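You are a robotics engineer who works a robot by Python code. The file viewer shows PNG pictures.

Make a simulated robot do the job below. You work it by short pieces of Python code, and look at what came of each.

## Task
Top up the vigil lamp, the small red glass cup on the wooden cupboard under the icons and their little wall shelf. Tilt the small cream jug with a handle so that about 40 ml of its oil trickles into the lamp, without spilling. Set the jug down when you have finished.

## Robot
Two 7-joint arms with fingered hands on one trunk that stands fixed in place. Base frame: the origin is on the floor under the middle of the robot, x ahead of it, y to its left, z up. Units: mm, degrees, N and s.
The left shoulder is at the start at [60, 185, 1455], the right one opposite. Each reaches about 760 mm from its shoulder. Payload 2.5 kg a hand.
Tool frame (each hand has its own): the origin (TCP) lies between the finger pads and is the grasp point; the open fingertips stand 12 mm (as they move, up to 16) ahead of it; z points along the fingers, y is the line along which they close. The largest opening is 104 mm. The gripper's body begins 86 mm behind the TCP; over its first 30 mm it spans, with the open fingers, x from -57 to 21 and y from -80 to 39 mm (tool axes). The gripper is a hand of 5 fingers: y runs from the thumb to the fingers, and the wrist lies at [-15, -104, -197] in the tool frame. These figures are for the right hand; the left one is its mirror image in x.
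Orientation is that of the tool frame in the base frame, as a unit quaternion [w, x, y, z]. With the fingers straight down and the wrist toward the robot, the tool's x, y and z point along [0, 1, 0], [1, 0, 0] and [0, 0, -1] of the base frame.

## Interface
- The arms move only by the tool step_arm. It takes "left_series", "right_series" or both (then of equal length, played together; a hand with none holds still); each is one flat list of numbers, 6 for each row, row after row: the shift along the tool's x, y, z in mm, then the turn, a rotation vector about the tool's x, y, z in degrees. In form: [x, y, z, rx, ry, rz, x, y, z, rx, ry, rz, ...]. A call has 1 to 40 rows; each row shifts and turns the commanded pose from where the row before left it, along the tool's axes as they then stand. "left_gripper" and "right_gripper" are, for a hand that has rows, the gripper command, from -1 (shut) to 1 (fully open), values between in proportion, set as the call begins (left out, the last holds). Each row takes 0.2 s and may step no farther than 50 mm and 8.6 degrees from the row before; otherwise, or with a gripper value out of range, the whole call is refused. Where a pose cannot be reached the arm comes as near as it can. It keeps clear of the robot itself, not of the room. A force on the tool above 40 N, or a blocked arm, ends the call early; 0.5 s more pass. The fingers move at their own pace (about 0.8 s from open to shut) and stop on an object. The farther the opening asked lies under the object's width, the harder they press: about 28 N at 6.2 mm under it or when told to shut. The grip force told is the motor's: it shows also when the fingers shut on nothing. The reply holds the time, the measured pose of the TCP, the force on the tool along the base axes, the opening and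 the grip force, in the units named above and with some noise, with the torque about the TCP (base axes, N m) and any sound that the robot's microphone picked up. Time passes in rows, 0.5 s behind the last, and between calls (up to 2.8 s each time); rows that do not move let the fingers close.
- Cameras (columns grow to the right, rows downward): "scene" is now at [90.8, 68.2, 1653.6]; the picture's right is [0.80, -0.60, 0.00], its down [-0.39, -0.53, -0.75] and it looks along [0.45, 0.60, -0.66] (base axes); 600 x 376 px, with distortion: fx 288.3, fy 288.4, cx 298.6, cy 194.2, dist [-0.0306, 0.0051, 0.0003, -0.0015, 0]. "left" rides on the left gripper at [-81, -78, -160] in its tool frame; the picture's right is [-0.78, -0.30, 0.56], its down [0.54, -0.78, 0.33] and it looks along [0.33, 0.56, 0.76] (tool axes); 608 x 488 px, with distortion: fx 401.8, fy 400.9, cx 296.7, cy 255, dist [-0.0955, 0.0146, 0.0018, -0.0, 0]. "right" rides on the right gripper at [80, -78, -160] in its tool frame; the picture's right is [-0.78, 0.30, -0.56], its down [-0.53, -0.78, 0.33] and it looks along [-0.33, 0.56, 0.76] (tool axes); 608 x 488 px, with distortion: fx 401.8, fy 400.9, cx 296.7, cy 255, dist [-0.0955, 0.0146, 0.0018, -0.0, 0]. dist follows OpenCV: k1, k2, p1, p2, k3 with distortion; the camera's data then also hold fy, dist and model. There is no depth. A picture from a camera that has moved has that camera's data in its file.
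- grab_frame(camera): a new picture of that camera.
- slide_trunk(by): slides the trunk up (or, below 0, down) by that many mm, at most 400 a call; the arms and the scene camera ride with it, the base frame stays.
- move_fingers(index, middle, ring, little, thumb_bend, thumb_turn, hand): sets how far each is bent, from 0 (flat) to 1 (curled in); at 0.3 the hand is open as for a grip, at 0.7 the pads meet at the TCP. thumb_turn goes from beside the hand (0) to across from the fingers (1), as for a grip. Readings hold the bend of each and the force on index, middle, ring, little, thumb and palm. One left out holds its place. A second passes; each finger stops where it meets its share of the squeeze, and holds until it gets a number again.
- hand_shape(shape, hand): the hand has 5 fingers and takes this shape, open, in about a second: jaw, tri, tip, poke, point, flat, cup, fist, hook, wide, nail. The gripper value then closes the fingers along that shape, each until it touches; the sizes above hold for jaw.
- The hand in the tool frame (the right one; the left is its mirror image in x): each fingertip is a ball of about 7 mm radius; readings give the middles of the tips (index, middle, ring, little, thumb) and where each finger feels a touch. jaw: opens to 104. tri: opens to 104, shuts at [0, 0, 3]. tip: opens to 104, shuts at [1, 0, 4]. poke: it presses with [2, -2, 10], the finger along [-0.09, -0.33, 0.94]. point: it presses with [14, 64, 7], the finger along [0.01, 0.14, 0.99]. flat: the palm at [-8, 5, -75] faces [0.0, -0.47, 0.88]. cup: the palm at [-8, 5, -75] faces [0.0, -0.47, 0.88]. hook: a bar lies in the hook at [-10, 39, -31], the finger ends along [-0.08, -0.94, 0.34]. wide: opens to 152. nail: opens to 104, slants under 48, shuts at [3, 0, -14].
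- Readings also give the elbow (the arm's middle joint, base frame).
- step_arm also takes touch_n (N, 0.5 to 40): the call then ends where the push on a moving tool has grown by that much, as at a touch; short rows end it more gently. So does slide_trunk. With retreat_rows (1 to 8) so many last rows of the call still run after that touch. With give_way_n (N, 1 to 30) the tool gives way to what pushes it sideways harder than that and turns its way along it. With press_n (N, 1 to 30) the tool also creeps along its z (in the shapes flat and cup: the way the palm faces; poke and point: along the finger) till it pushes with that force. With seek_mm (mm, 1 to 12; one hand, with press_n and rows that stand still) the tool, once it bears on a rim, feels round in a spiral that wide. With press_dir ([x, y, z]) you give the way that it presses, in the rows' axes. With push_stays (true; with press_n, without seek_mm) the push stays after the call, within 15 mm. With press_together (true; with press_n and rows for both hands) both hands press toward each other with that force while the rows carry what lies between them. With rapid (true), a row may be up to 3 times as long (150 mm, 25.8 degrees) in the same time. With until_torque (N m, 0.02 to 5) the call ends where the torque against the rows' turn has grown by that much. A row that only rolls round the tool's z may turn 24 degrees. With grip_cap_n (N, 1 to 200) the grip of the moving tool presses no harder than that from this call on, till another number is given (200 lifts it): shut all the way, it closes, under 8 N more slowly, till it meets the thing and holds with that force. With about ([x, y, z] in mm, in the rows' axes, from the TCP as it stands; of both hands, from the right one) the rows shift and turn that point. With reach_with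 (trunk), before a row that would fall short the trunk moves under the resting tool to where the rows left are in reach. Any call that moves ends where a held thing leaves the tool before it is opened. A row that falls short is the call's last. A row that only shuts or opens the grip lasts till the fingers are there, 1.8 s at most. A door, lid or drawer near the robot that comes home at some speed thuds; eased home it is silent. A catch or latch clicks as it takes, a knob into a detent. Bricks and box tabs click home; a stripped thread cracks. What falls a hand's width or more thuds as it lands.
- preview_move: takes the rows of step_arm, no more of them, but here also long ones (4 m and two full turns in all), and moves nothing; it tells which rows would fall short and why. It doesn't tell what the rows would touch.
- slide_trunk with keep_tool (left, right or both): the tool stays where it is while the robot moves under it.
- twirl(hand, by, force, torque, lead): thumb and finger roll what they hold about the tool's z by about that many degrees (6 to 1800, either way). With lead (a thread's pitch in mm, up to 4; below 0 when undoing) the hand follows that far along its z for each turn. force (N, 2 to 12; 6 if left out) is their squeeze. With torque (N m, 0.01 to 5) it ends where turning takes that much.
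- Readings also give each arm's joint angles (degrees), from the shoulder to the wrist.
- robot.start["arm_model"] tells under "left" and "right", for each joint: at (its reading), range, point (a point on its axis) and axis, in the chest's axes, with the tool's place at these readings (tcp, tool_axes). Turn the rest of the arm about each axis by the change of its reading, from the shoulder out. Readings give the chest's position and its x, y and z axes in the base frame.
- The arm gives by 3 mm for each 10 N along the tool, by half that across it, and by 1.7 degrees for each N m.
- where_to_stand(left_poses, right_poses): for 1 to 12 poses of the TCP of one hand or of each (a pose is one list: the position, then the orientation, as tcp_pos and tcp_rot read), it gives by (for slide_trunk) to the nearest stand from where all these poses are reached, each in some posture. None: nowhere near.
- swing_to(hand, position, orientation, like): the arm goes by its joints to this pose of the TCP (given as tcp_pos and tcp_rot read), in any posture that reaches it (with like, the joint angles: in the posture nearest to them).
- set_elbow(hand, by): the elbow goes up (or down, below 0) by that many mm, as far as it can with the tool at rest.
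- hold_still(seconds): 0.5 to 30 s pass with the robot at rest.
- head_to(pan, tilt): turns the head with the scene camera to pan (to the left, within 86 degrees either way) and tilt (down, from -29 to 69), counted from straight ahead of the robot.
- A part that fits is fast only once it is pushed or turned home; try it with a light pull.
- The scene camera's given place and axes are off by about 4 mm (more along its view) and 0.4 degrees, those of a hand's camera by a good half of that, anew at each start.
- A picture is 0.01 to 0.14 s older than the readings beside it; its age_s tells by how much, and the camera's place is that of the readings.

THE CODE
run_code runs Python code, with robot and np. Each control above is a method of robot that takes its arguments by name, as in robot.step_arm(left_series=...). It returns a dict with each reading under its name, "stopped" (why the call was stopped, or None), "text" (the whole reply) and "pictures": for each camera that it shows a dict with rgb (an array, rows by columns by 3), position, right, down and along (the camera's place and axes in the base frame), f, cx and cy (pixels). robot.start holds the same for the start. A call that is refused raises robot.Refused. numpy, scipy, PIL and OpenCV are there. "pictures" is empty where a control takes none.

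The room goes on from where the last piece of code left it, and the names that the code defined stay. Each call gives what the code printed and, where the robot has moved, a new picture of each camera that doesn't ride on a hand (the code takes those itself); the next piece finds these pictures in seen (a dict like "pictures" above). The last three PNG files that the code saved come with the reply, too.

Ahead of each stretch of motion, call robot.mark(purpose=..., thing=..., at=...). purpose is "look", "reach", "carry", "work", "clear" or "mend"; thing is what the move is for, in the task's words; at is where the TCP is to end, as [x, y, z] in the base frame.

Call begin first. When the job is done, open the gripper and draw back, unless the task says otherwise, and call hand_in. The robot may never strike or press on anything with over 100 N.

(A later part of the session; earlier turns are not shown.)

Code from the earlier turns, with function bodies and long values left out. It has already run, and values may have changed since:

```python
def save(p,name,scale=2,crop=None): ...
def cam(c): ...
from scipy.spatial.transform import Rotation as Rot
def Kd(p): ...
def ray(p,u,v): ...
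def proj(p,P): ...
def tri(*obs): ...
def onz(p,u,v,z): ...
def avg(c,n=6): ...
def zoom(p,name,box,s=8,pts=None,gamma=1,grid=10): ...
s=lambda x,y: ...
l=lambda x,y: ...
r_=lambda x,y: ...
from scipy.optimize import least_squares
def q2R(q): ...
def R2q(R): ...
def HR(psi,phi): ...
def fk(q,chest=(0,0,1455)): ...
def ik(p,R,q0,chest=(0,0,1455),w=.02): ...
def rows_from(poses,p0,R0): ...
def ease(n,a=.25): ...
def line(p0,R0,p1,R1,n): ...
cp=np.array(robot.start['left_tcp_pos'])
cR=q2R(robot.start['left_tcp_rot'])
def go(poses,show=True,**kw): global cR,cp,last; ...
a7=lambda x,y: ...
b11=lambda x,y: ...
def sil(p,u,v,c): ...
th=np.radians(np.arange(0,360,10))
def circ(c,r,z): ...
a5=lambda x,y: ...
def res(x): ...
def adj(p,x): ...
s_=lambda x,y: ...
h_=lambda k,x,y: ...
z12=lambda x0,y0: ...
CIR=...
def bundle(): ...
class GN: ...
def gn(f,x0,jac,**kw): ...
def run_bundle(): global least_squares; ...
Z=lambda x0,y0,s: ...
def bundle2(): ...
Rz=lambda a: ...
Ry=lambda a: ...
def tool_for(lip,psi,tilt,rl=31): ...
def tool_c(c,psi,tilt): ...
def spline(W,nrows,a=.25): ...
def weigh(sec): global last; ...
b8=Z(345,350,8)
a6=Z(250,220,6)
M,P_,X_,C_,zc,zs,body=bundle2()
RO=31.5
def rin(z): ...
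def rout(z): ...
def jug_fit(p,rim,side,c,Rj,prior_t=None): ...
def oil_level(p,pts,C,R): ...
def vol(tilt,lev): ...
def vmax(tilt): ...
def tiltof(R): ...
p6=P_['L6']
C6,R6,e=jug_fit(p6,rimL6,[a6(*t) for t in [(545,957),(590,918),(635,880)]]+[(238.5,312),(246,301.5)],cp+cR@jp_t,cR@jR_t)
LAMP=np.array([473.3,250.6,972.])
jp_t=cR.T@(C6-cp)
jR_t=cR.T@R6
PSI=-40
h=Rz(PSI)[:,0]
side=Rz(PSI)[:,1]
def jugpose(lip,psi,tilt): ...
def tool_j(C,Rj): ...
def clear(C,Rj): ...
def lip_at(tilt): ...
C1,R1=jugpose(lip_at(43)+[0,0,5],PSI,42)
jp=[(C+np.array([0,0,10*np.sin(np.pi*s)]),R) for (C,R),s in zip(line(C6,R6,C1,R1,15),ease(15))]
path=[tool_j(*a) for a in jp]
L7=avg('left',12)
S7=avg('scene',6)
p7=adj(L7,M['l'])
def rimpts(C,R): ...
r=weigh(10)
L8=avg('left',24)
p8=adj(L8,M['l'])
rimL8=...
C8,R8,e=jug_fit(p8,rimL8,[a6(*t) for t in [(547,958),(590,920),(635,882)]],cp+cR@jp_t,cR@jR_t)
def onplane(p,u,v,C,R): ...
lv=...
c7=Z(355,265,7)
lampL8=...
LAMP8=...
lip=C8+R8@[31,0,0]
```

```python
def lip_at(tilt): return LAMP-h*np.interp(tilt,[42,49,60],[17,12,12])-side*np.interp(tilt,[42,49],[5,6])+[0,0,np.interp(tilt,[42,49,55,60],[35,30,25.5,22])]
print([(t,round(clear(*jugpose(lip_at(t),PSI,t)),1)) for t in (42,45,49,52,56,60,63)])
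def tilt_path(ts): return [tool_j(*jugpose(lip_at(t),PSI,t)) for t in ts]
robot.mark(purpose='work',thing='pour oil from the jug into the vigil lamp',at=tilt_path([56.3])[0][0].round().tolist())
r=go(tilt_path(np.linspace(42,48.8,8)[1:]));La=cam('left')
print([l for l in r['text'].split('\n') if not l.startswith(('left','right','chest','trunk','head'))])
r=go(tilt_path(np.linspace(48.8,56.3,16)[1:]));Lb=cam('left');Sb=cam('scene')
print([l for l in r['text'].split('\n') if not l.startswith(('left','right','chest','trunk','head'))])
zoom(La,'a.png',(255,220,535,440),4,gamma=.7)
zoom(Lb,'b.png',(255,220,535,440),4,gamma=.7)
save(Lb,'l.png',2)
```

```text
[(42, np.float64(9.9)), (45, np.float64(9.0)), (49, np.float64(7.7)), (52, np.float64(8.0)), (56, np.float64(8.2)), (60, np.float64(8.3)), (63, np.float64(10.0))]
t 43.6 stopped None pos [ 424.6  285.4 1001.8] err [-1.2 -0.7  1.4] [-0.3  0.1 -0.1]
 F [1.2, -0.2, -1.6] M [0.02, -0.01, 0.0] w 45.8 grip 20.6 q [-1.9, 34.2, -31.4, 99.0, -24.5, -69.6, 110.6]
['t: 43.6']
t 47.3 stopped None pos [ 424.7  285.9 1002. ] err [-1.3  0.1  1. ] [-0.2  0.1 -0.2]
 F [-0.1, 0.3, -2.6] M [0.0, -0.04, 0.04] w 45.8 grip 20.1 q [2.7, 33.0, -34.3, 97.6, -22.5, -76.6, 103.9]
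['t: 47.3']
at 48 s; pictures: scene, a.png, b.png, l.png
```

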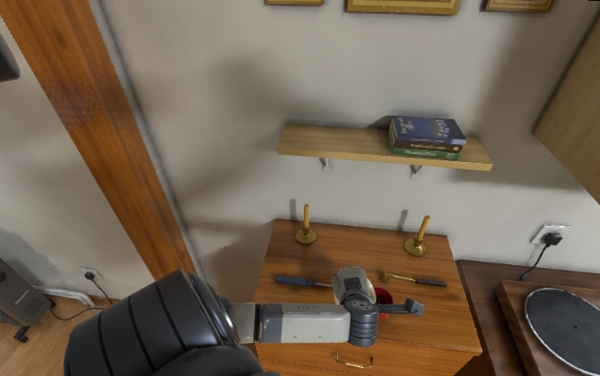

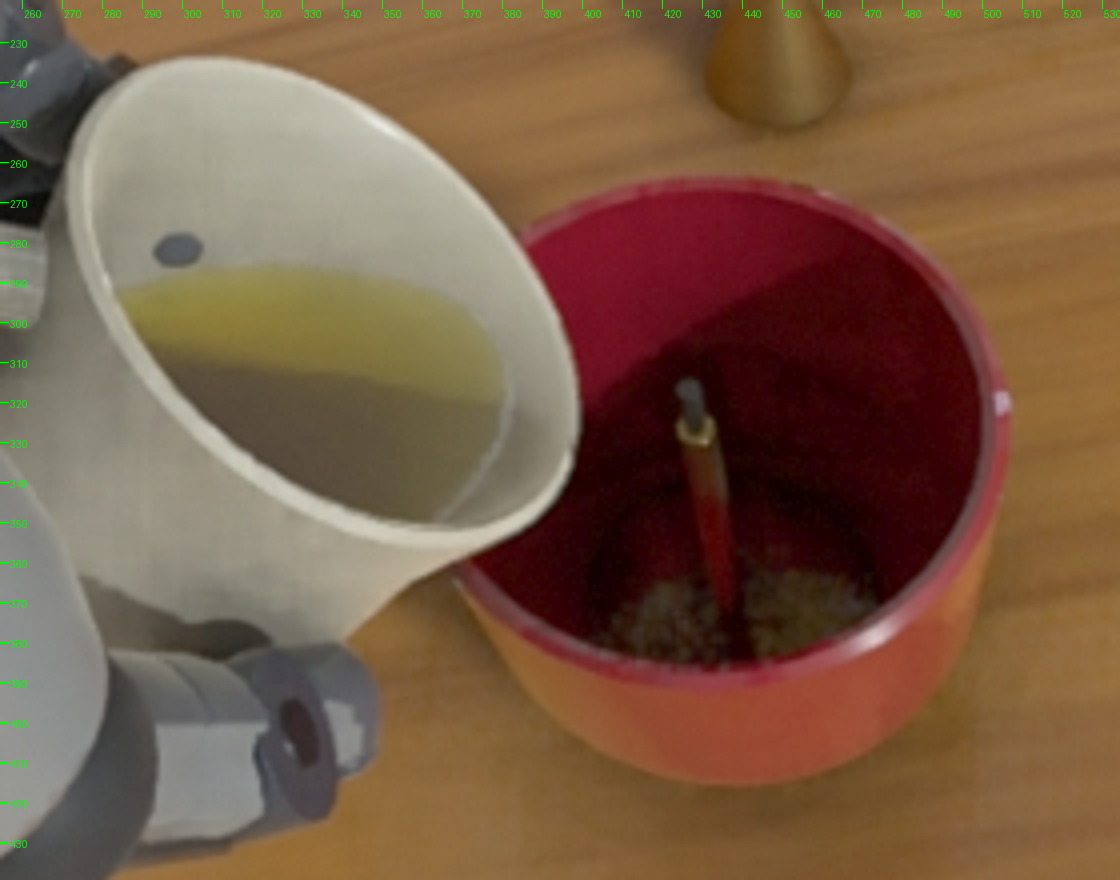

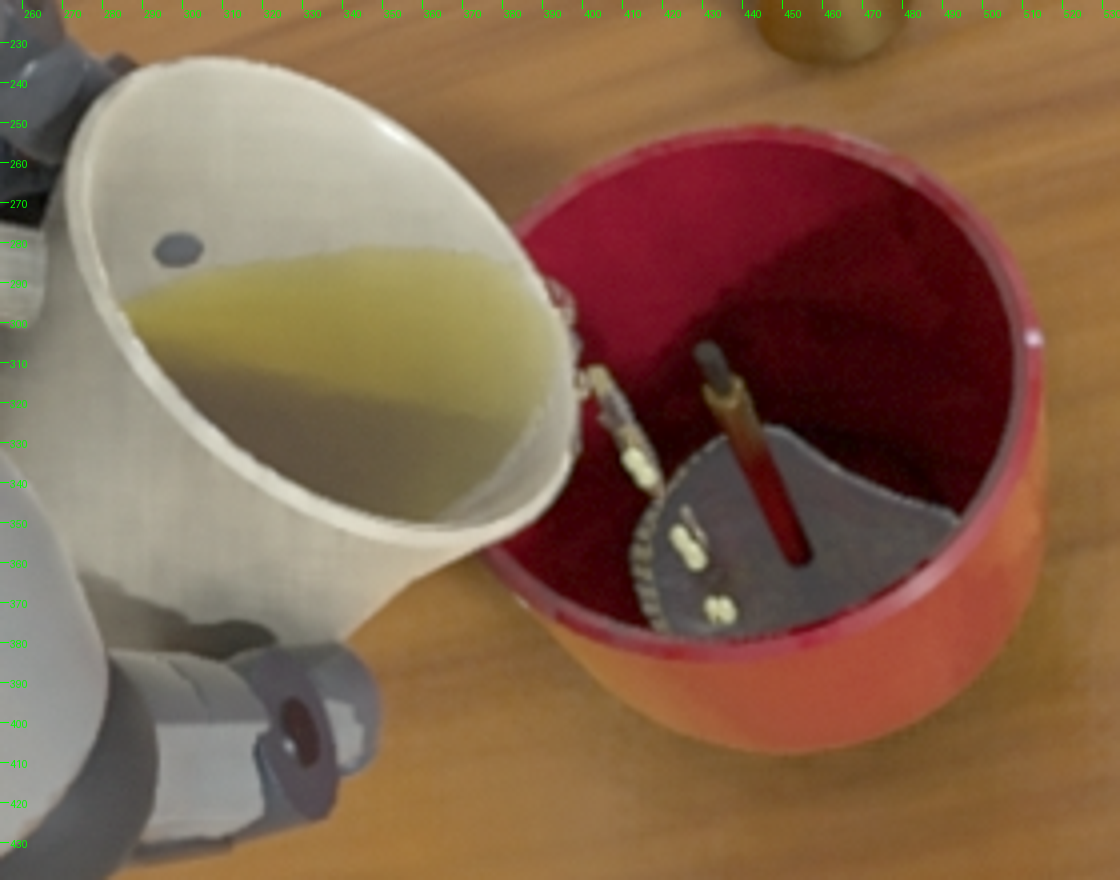

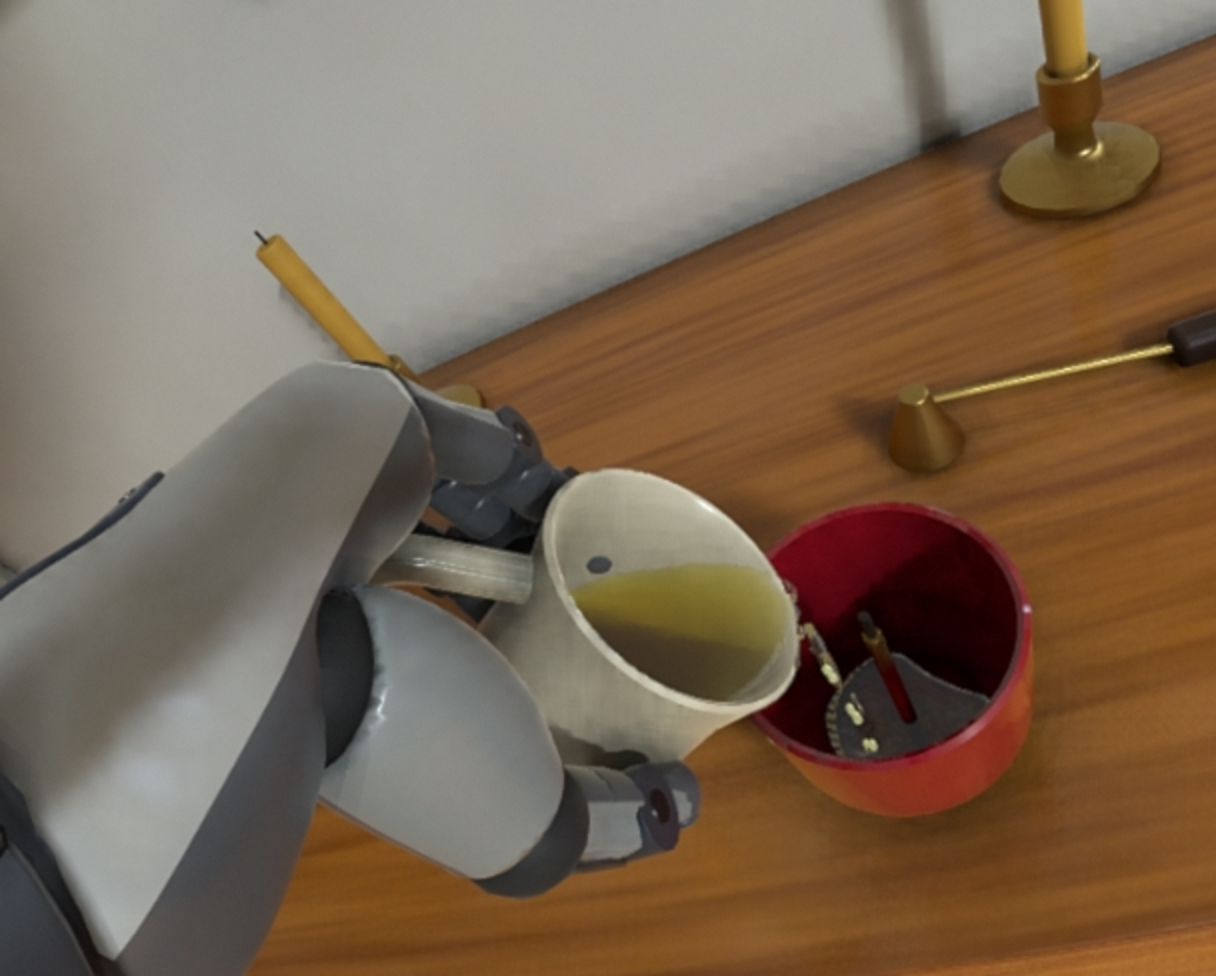

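```python
Lc=avg('left',12)
zoom(La,'a.png',(265,265,410,365),8,gamma=1)
zoom(Lc,'b.png',(265,225,410,365),8,gamma=1)
zoom(Lc,'c.png',(365,240,525,415),7,gamma=.5)
```

```text
at 57 s; pictures: a.png, b.png, c.png
```

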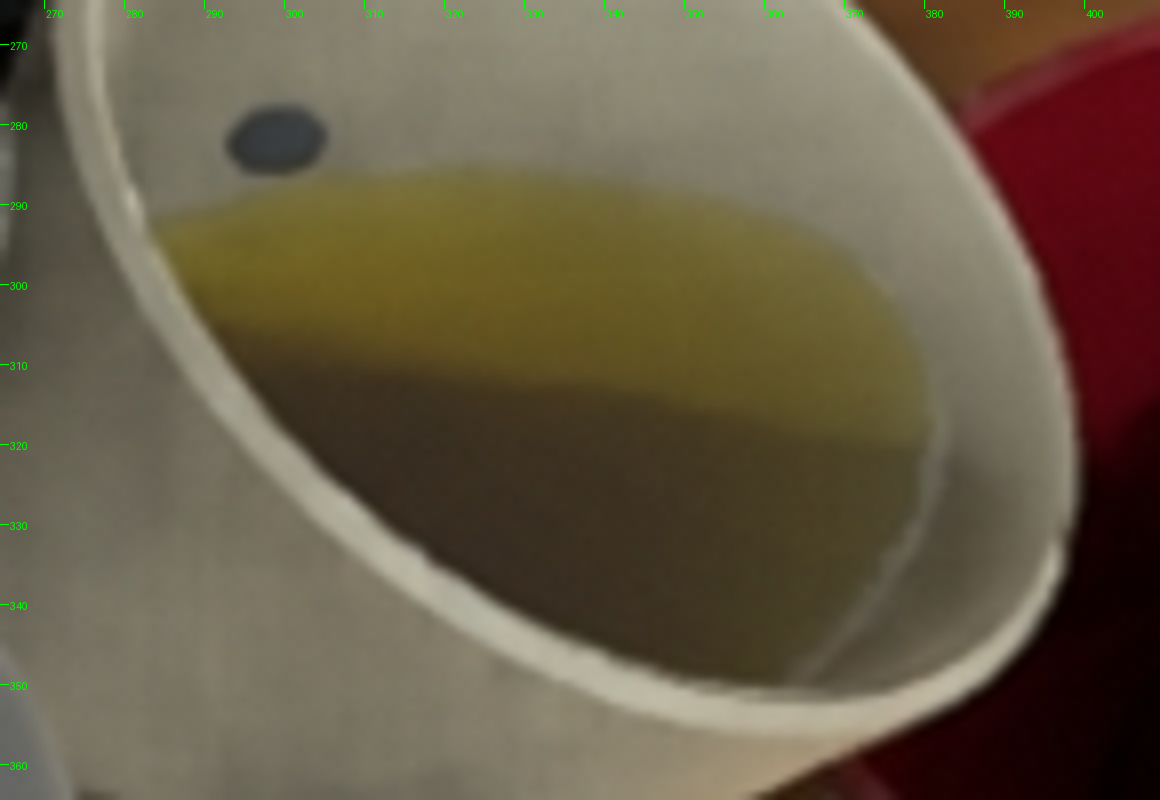

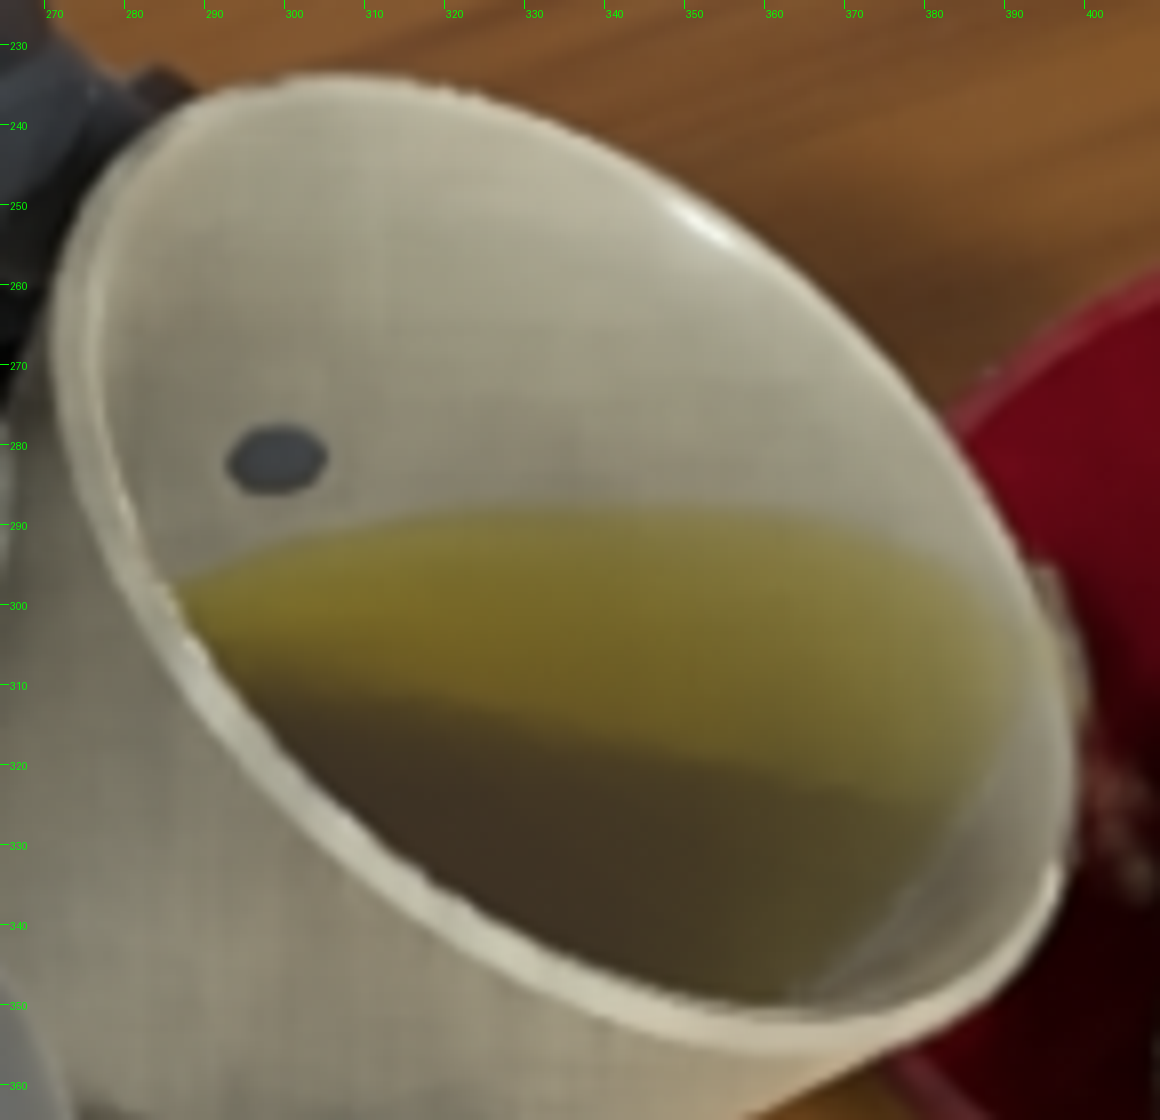

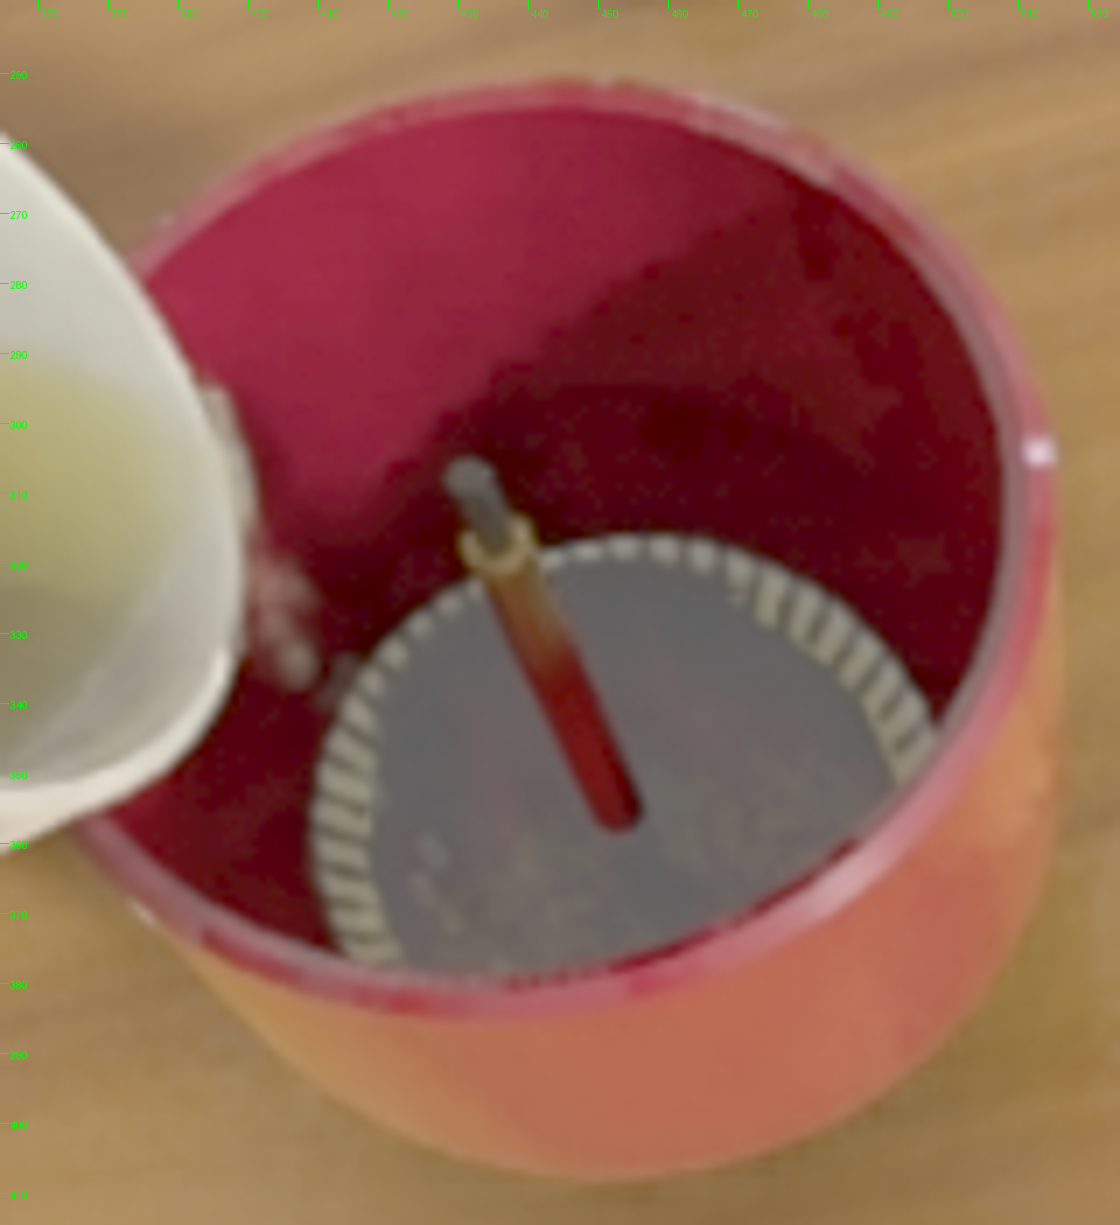

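```python
za=Z(265,265,8);zb=Z(265,225,8);zc_=Z(365,240,7)
pa=adj(La,M['l']);pc=adj(Lc,M['l'])
def camR(p): return np.stack([p['right'],p['down'],p['along']],1)
def carry(p_from,C,R,p_to):
    A=camR(p_to)@camR(p_from).T;return p_to['position']+A@(C-p_from['position']),A@R
rimLc=[zb(*t) for t in [(50,330),(75,220),(135,140),(230,85),(350,72),(480,95),(620,152),(760,240),(890,360),(990,490),(1078,790),(1060,900),(1000,985),(900,1038),(780,1056),(640,1035),(490,975),(330,865),(190,710),(95,545),(58,420)]]
Cc,Rc,e=jug_fit(pc,rimLc,[zb(750,1117)],*carry(p8,C8,R8,pc));print('now',Cc,tiltof(Rc),e, tiltof(carry(p8,C8,R8,pc)[1]))
Ca,Ra=carry(pc,Cc,Rc,pa);print('a',tiltof(Ra))
lv=oil_level(pa,[za(*t) for t in [(165,215),(330,176),(500,163),(650,180),(780,212),(870,272),(922,360),(932,440),(905,540),(860,605)]],Ca,Ra);print(lv.round(1),vol(tiltof(Ra)[0],lv[:8].mean()),'lip level',-29.6*np.sin(np.radians(tiltof(Ra)[0])))
lv=oil_level(pc,[zb(*t) for t in [(195,577),(320,530),(470,507),(650,502),(810,515),(930,555),(1000,610),(1005,730),(950,820),(890,900)]],Cc,Rc);print(lv.round(1),vol(tiltof(Rc)[0],lv[:8].mean()),'lip level',-29.6*np.sin(np.radians(tiltof(Rc)[0])),vmax(tiltof(Rc)[0]))
lampLc=[zc_(*t) for t in [(135,255),(230,170),(380,100),(550,78),(720,100),(870,175),(985,295),(1052,450),(1050,600),(990,750),(880,880),(720,970),(500,1020),(330,1000),(180,935),(80,835)]]
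P=np.array([onz(pc,u,v,972) for u,v in lampLc])[:,:2]
fl=least_squares(lambda x:np.linalg.norm(P-x[:2],axis=1)-x[2],[474,250,38]).x;print(fl);LAMPc=np.r_[fl[:2],972]
edge=[zc_(*t) for t in [(345,960),(310,840),(330,715),(400,625),(470,583),(650,532),(760,555),(860,625),(930,720)]]
for z in (915,918,921,924,927): print(z,[round(np.linalg.norm(onz(pc,u,v,z)[:2]-LAMPc[:2]),1) for u,v in edge])
print('wick at surface',sil(pc,*zc_(618,812),LAMPc),'tube top',sil(pc,*zc_(497,545),LAMPc), 'top',sil(pc,*zc_(467,472),LAMPc))
print('L8 tube top',sil(p8,*c7(518,497),LAMP8))
```

```text
now [ 445.88472621  266.24220077 1022.8720125 ] (np.float64(55.26415803931915), np.float64(-40.297269476767376)) 0.3116643523893514 (np.float64(56.06928633803938), np.float64(-40.12592105644516))
a (np.float64(47.68308720446253), np.float64(-40.264494362763934))
[-24.  -24.5 -24.8 -24.9 -24.9 -25.4 -25.9 -26.1 -26.4 -26.9] 106.02422437632296 lip level -21.88719904751831
[-25.1 -24.4 -24.9 -24.8 -24.9 -24.9 -24.8 -25.2 -26.3 -26.9] 90.67571282608901 lip level -24.324917742312973 93.01285595966654
[473.41852303 250.42956936  37.67189343]
915 [np.float64(26.9), np.float64(27.7), np.float64(28.6), np.float64(28.4), np.float64(27.6), np.float64(28.2), np.float64(27.8), np.float64(26.6), np.float64(26.3)]
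918 [np.float64(26.8), np.float64(26.9), np.float64(27.3), np.float64(26.8), np.float64(25.9), np.float64(26.6), np.float64(26.5), np.float64(25.8), np.float64(26.1)]
921 [np.float64(26.6), np.float64(26.2), np.float64(26.0), np.float64(25.2), np.float64(24.2), np.float64(25.1), np.float64(25.3), np.float64(25.1), np.float64(25.9)]
924 [np.float64(26.6), np.float64(25.5), np.float64(24.8), np.float64(23.6), np.float64(22.5), np.float64(23.5), np.float64(24.1), np.float64(24.5), np.float64(25.8)]
927 [np.float64(26.7), np.float64(25.0), np.float64(23.6), np.float64(22.0), np.float64(20.8), np.float64(22.0), np.float64(22.9), np.float64(23.9), np.float64(25.8)]
wick at surface (np.float64(0.3), np.float64(917.7)) tube top (np.float64(0.2), np.float64(966.0)) top (np.float64(0.0), np.float64(976.7))
L8 tube top (np.float64(0.3), np.float64(966.1))
at 57 s; pictures: none, as the robot has not moved
```

```python
robot.mark(purpose='work',thing='pour oil from the jug into the vigil lamp',at=tilt_path([62.3])[0][0].round().tolist())
r=go(tilt_path(np.linspace(56.3,62.3,14)[1:]));Ld=cam('left')
r=weigh(6)
Le=avg('left',4)
zoom(Ld,'a.png',(255,200,545,420),4,gamma=.7)
zoom(Le,'b.png',(265,225,410,365),8,gamma=1)
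zoom(Le,'c.png',(370,225,530,400),7,gamma=.5)
```

```text
t 59.8 stopped None pos [ 426.5  283.9 1003.5] err [-0.  -1.5  0.2] [-0.3 -0.  -0.1]
 F [0.2, -0.6, -1.4] M [-0.01, -0.01, 0.03] w 45.8 grip 19.5 q [6.1, 30.9, -35.8, 95.8, -22.2, -82.0, 98.3]
(66.6, 6, [0.03, 0.03, -1.66], [0.03, -0.02, 0.02]) []
at 68 s; pictures: scene, a.png, b.png, c.png
```

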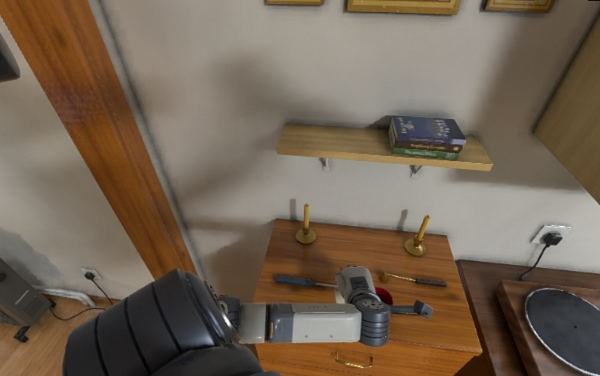

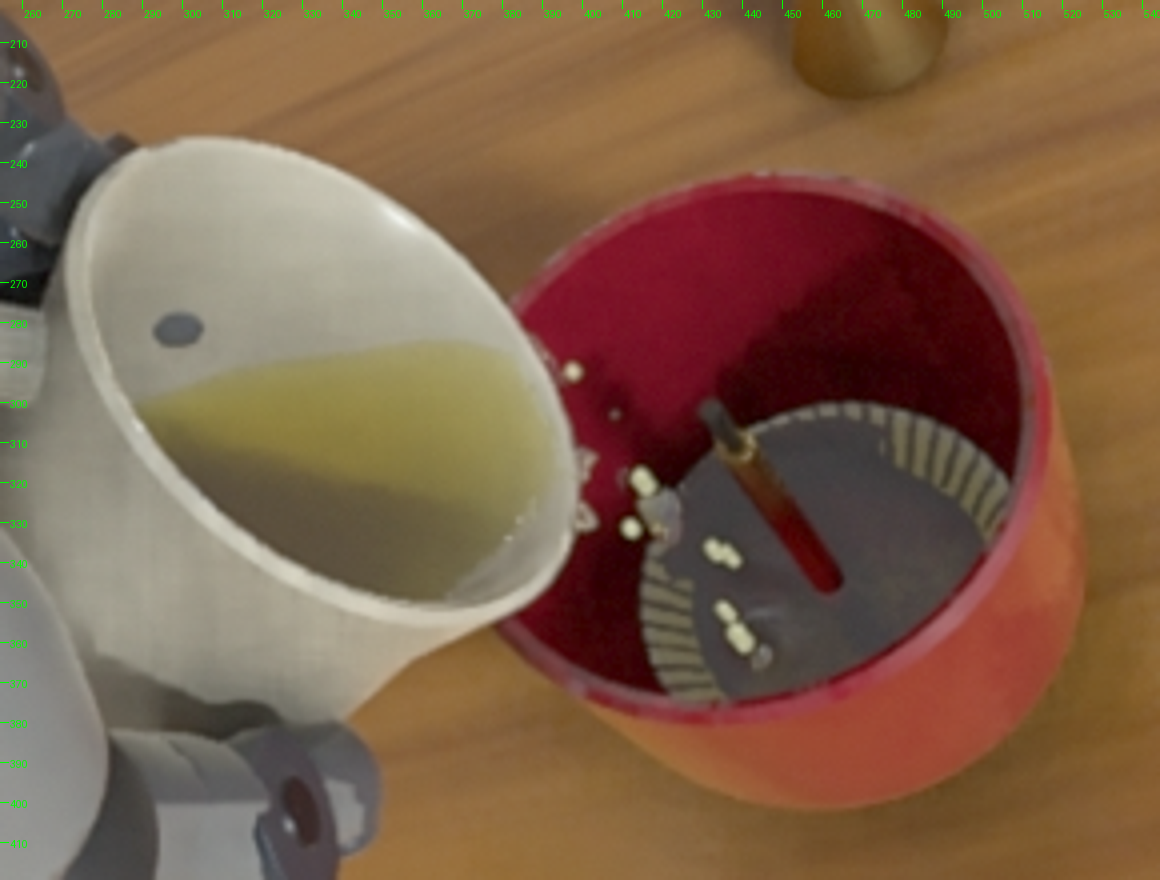

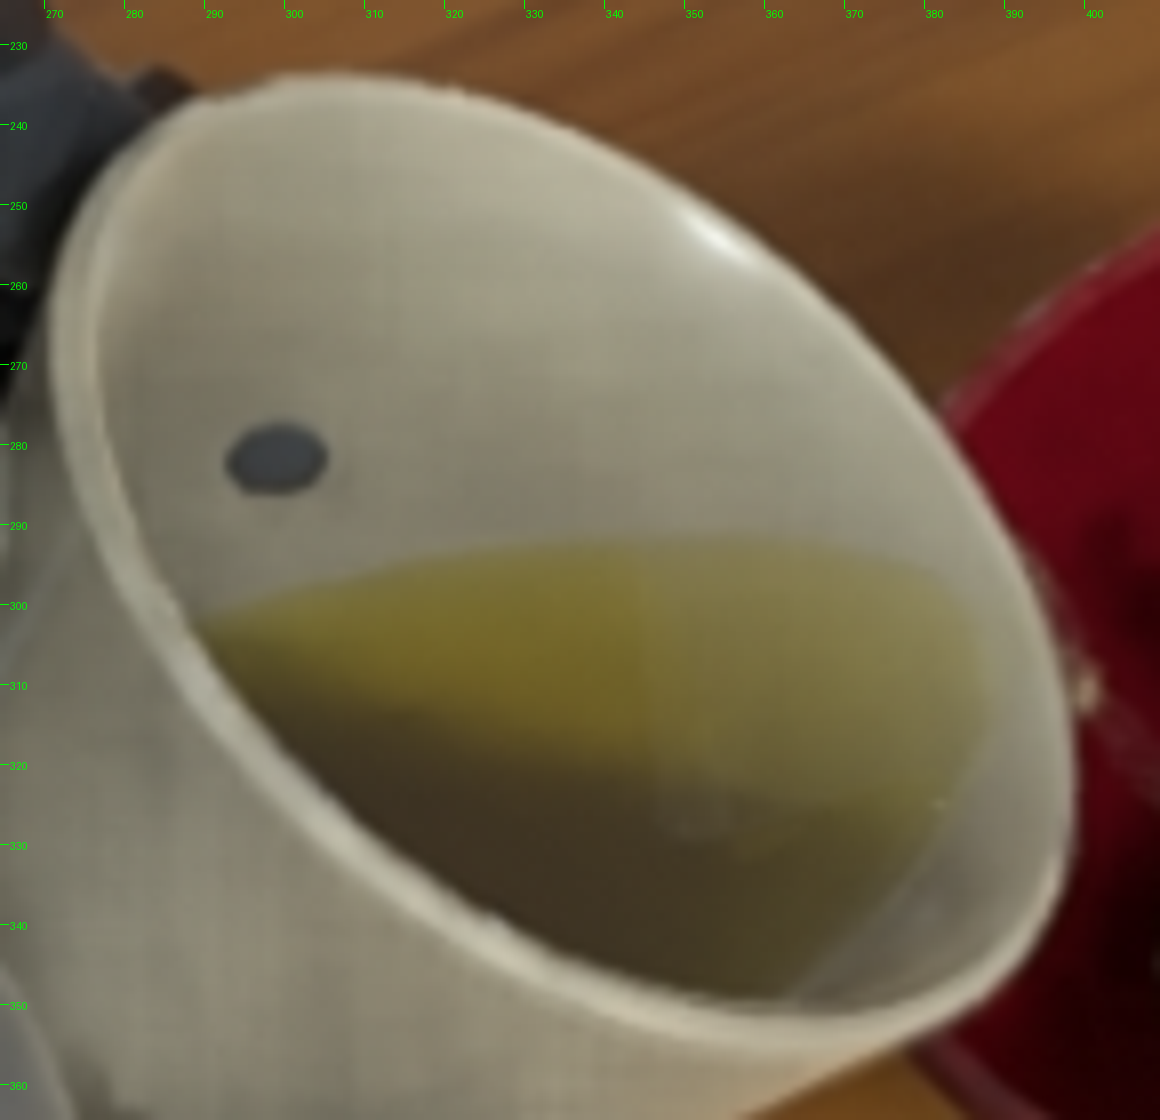

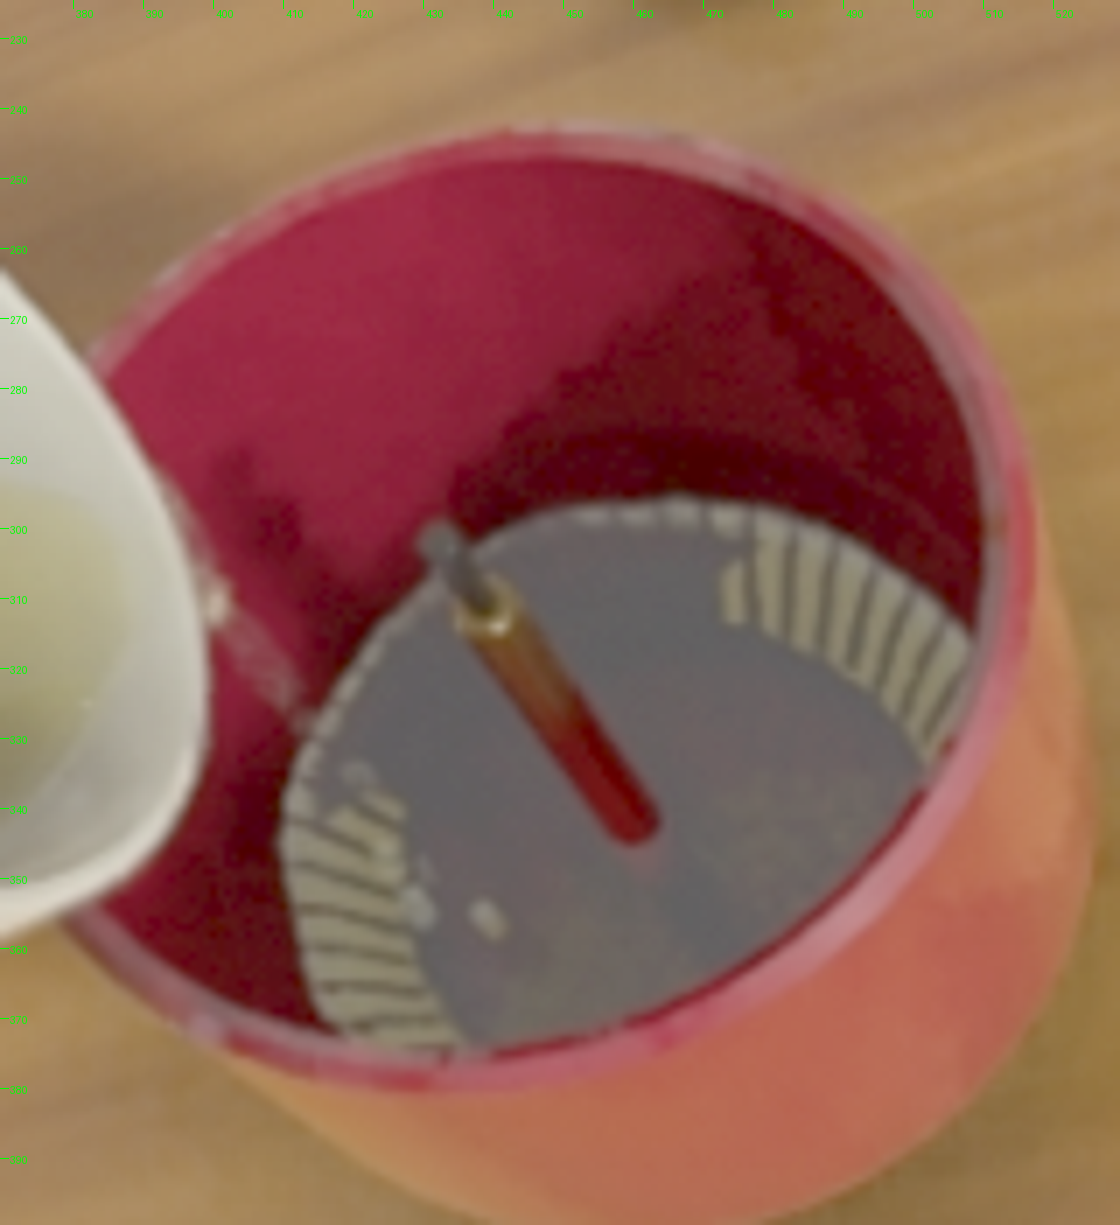

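```python
ze=Z(370,225,7);pe=adj(Le,M['l'])
Ce,Re=carry(pc,Cc,Rc,pe);print(tiltof(Re))
lv=oil_level(pe,[zb(*t) for t in [(215,610),(330,580),(470,548),(620,537),(780,533),(900,558),(965,605),(990,720),(945,830),(880,910)]],Ce,Re);print(lv.round(1),vol(tiltof(Re)[0],lv[:8].mean()),'lip level',-29.6*np.sin(np.radians(tiltof(Re)[0])),vmax(tiltof(Re)[0]))
lampLe=[ze(*t) for t in [(90,350),(200,245),(370,155),(560,118),(740,150),(890,240),(995,380),(1035,530),(1015,690),(950,830),(820,960),(650,1050),(450,1092),(300,1075),(160,1015),(60,925)]]
P=np.array([onz(pe,u,v,972) for u,v in lampLe])[:,:2]
fl=least_squares(lambda x:np.linalg.norm(P-x[:2],axis=1)-x[2],[474,250,38]).x;print(fl);LAMPe=np.r_[fl[:2],972]
edge=[ze(*t) for t in [(320,1010),(278,850),(310,730),(400,610),(520,520),(670,493),(800,512),(900,570),(968,635)]]
for z in (921,924,927,930): print(z,[round(np.linalg.norm(onz(pe,u,v,z)[:2]-LAMPe[:2]),1) for u,v in edge])
print('wick at surface',sil(pe,*ze(633,822),LAMPe),'tube top',sil(pe,*ze(487,607),LAMPe))
r=weigh(20)
Lf=avg('left',6)
zoom(Lf,'b.png',(265,225,410,365),8,gamma=1)
zoom(Lf,'c.png',(370,225,530,400),7,gamma=.5)
```

```text
(np.float64(61.101430530269845), np.float64(-40.12526456578966))
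[-25.1 -25.9 -26.  -26.3 -26.  -26.4 -26.6 -26.9 -27.1 -27.3] 69.21854424269549 lip level -25.91410715464387 70.31068557253707
[472.58167505 250.9593502   37.53720399]
921 [np.float64(30.7), np.float64(32.2), np.float64(32.5), np.float64(32.5), np.float64(33.8), np.float64(33.0), np.float64(32.4), np.float64(31.2), np.float64(30.7)]
924 [np.float64(30.2), np.float64(31.0), np.float64(30.8), np.float64(30.6), np.float64(31.9), np.float64(31.4), np.float64(31.2), np.float64(30.4), np.float64(30.3)]
927 [np.float64(29.7), np.float64(29.8), np.float64(29.2), np.float64(28.7), np.float64(30.0), np.float64(29.8), np.float64(30.0), np.float64(29.6), np.float64(29.9)]
930 [np.float64(29.4), np.float64(28.7), np.float64(27.7), np.float64(26.8), np.float64(28.1), np.float64(28.2), np.float64(28.8), np.float64(29.0), np.float64(29.6)]
wick at surface (np.float64(0.0), np.float64(926.1)) tube top (np.float64(0.2), np.float64(965.3))
(88.0, 20, [-0.02, 0.02, -1.61], [0.0, 0.03, 0.0]) []
at 88 s; pictures: scene, b.png, c.png
```

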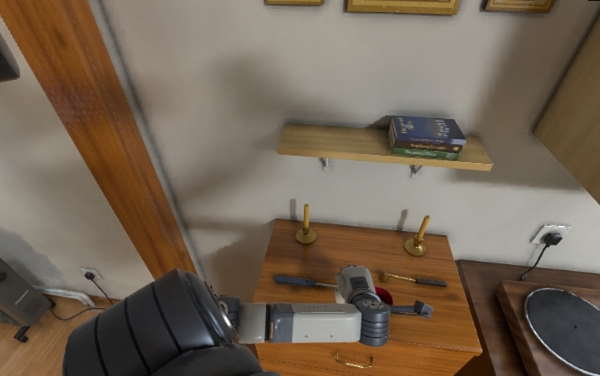

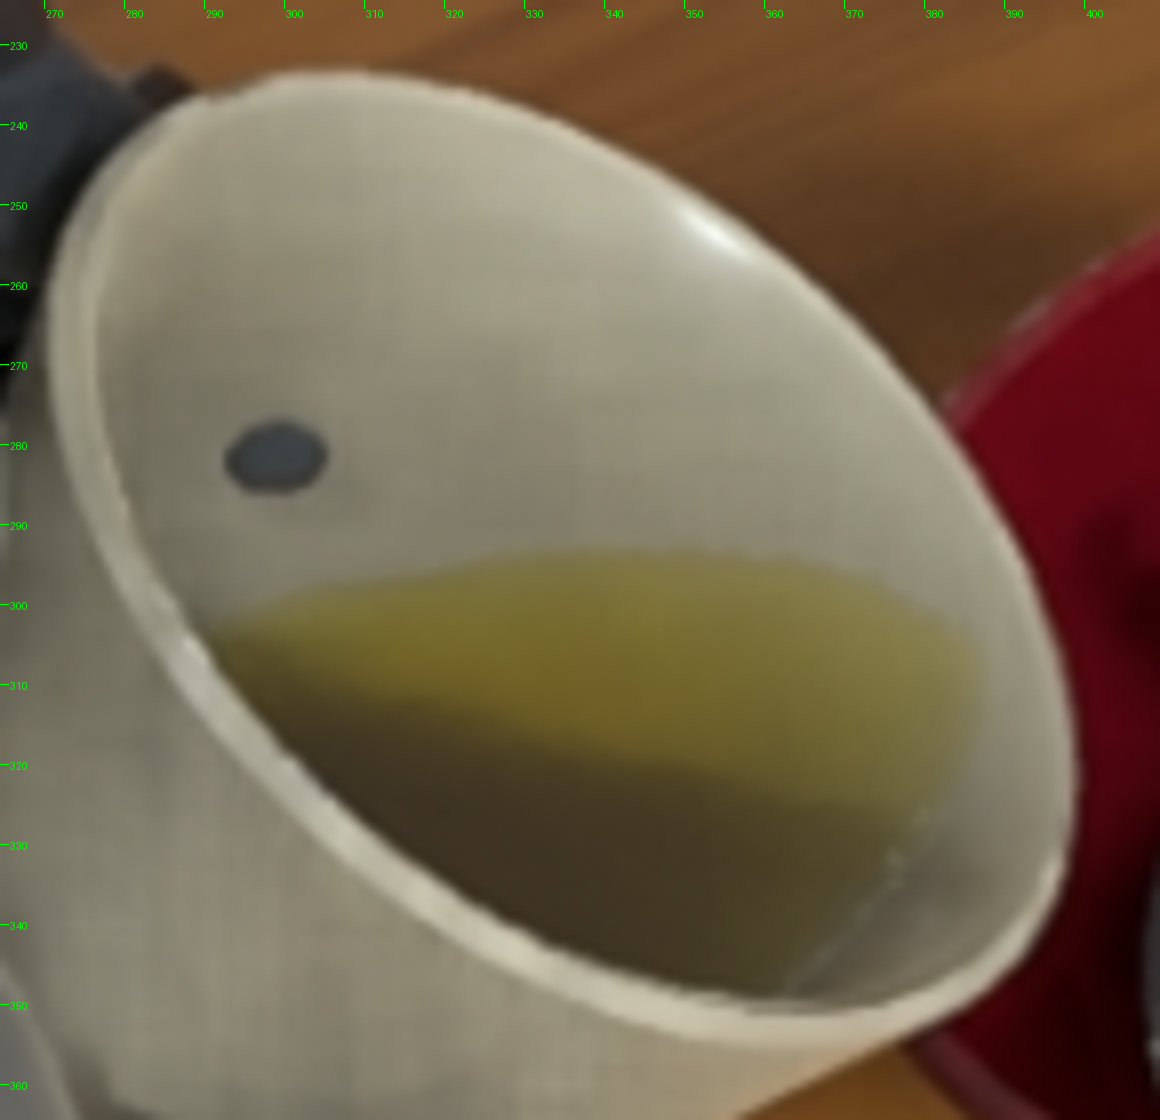

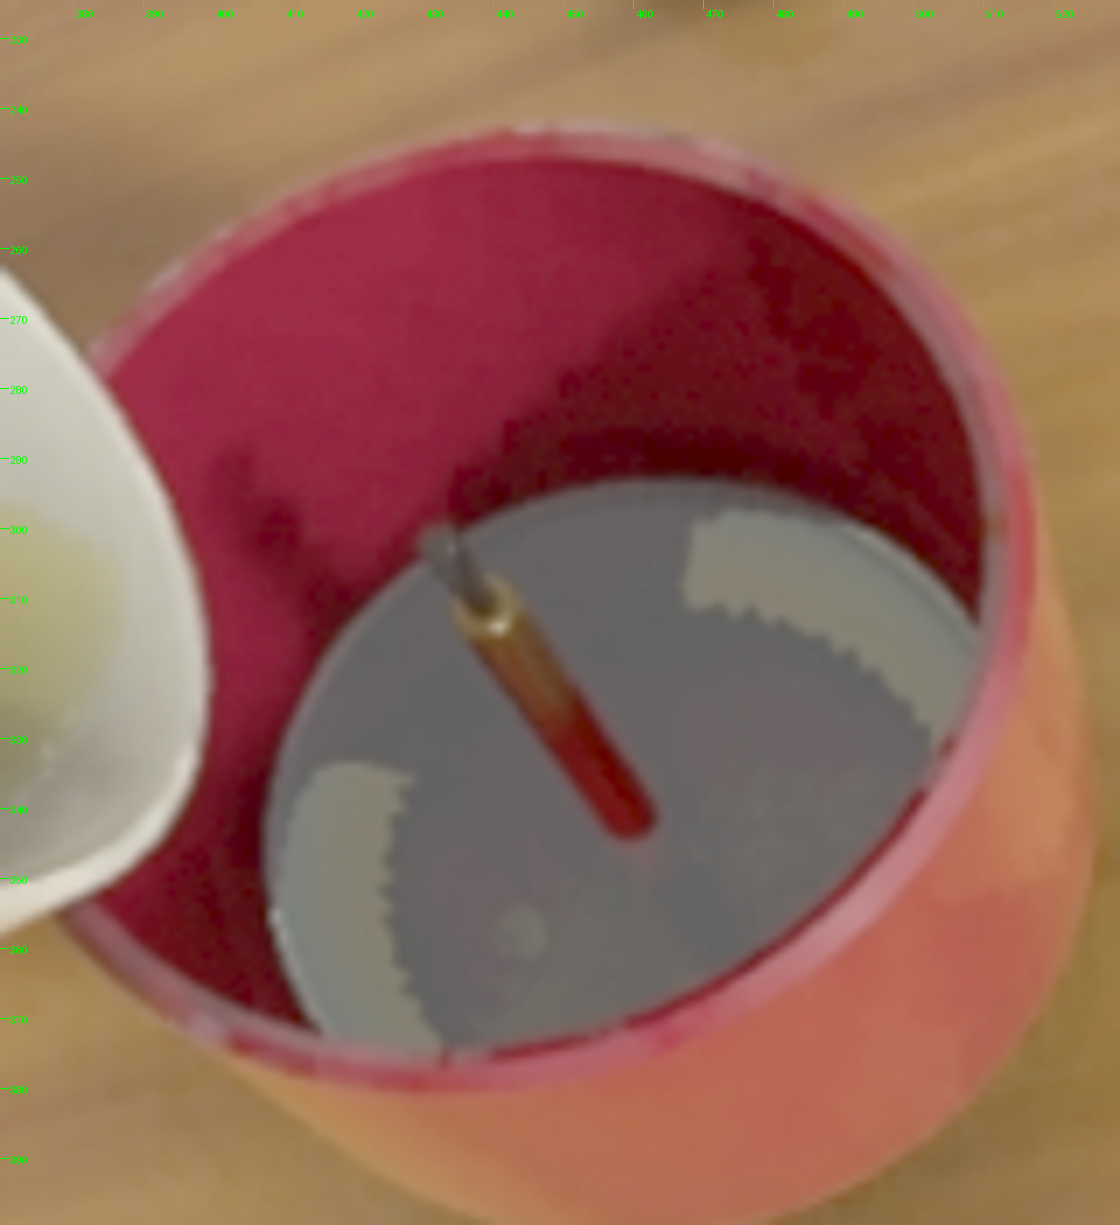

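```python
r=weigh(30)
Lg=avg('left',10);pg=adj(Lg,M['l'])
P=np.array([onz(pg,u,v,972) for u,v in lampLe])[:,:2]
fl=least_squares(lambda x:np.linalg.norm(P-x[:2],axis=1)-x[2],[474,250,38]).x;print(fl);LAMPg=np.r_[fl[:2],972]
def fit_level(p,c,pts):
    g=least_squares(lambda x:[np.linalg.norm(onz(p,u,v,x[0])[:2]-c[:2])-x[1] for u,v in pts],[920,27]);return g.x.round(1),g.fun.std().round(2)
print('now edge',fit_level(pg,LAMPg,[ze(*t) for t in [(320,1025),(272,930),(263,830),(290,705),(360,607),(480,520),(660,475),(800,490),(900,545),(975,620)]]),'wick',sil(pg,*ze(629,817),LAMPg),sil(pg,*ze(487,607),LAMPg))
print('first ring L8',fit_level(p8,LAMP8,[c7(*t) for t in [(250,790),(285,670),(380,590),(520,565),(650,610),(745,715),(772,830)]]))
p0=P_['L0'];z0=z12(460,255)
P=np.array([onz(p0,u,v,972) for u,v in CIR['lamp'][0][1]])[:,:2];fl=least_squares(lambda x:np.linalg.norm(P-x[:2],axis=1)-x[2],[474,250,38]).x;print(fl)
print('first disc L0',fit_level(p0,fl,[z0(*t) for t in [(420,635),(383,560),(400,495),(450,450),(560,418),(640,440),(690,510)]]),'wick',sil(p0,*z0(527,543),fl),sil(p0,*z0(466,430),fl))
Cg,Rg=carry(pc,Cc,Rc,pg);print(tiltof(Rg))
lv=oil_level(pg,[zb(*t) for t in [(225,615),(330,583),(470,560),(620,547),(780,556),(880,580),(950,620),(988,690)]],Cg,Rg);print(lv.round(1),vol(tiltof(Rg)[0],lv.mean()))
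zoom(L8,'a.png',(380,335,480,400),11,gamma=.4)
zoom(Lg,'b.png',(255,200,545,420),4,gamma=.7)
```

```text
(118.0, 30, [-0.02, -0.03, -1.53], [0.03, -0.02, -0.02]) []
[472.59387918 250.98630218  37.54755051]
now edge (array([929. ,  30.6]), np.float64(0.26)) wick (np.float64(0.1), np.float64(927.2)) (np.float64(0.2), np.float64(965.3))
first ring L8 (array([913.5,  22.9]), np.float64(0.22))
[473.05888165 250.56116426  37.55649689]
first disc L0 (array([900.7,  23.1]), np.float64(0.86)) wick (np.float64(1.7), np.float64(910.7)) (np.float64(1.0), np.float64(977.4))
(np.float64(61.10231840147106), np.float64(-40.12545165326822))
[-25.9 -26.2 -26.8 -26.9 -26.8 -27.  -27.1 -27. ] 67.01994390698817
at 118 s; pictures: scene, a.png, b.png
```

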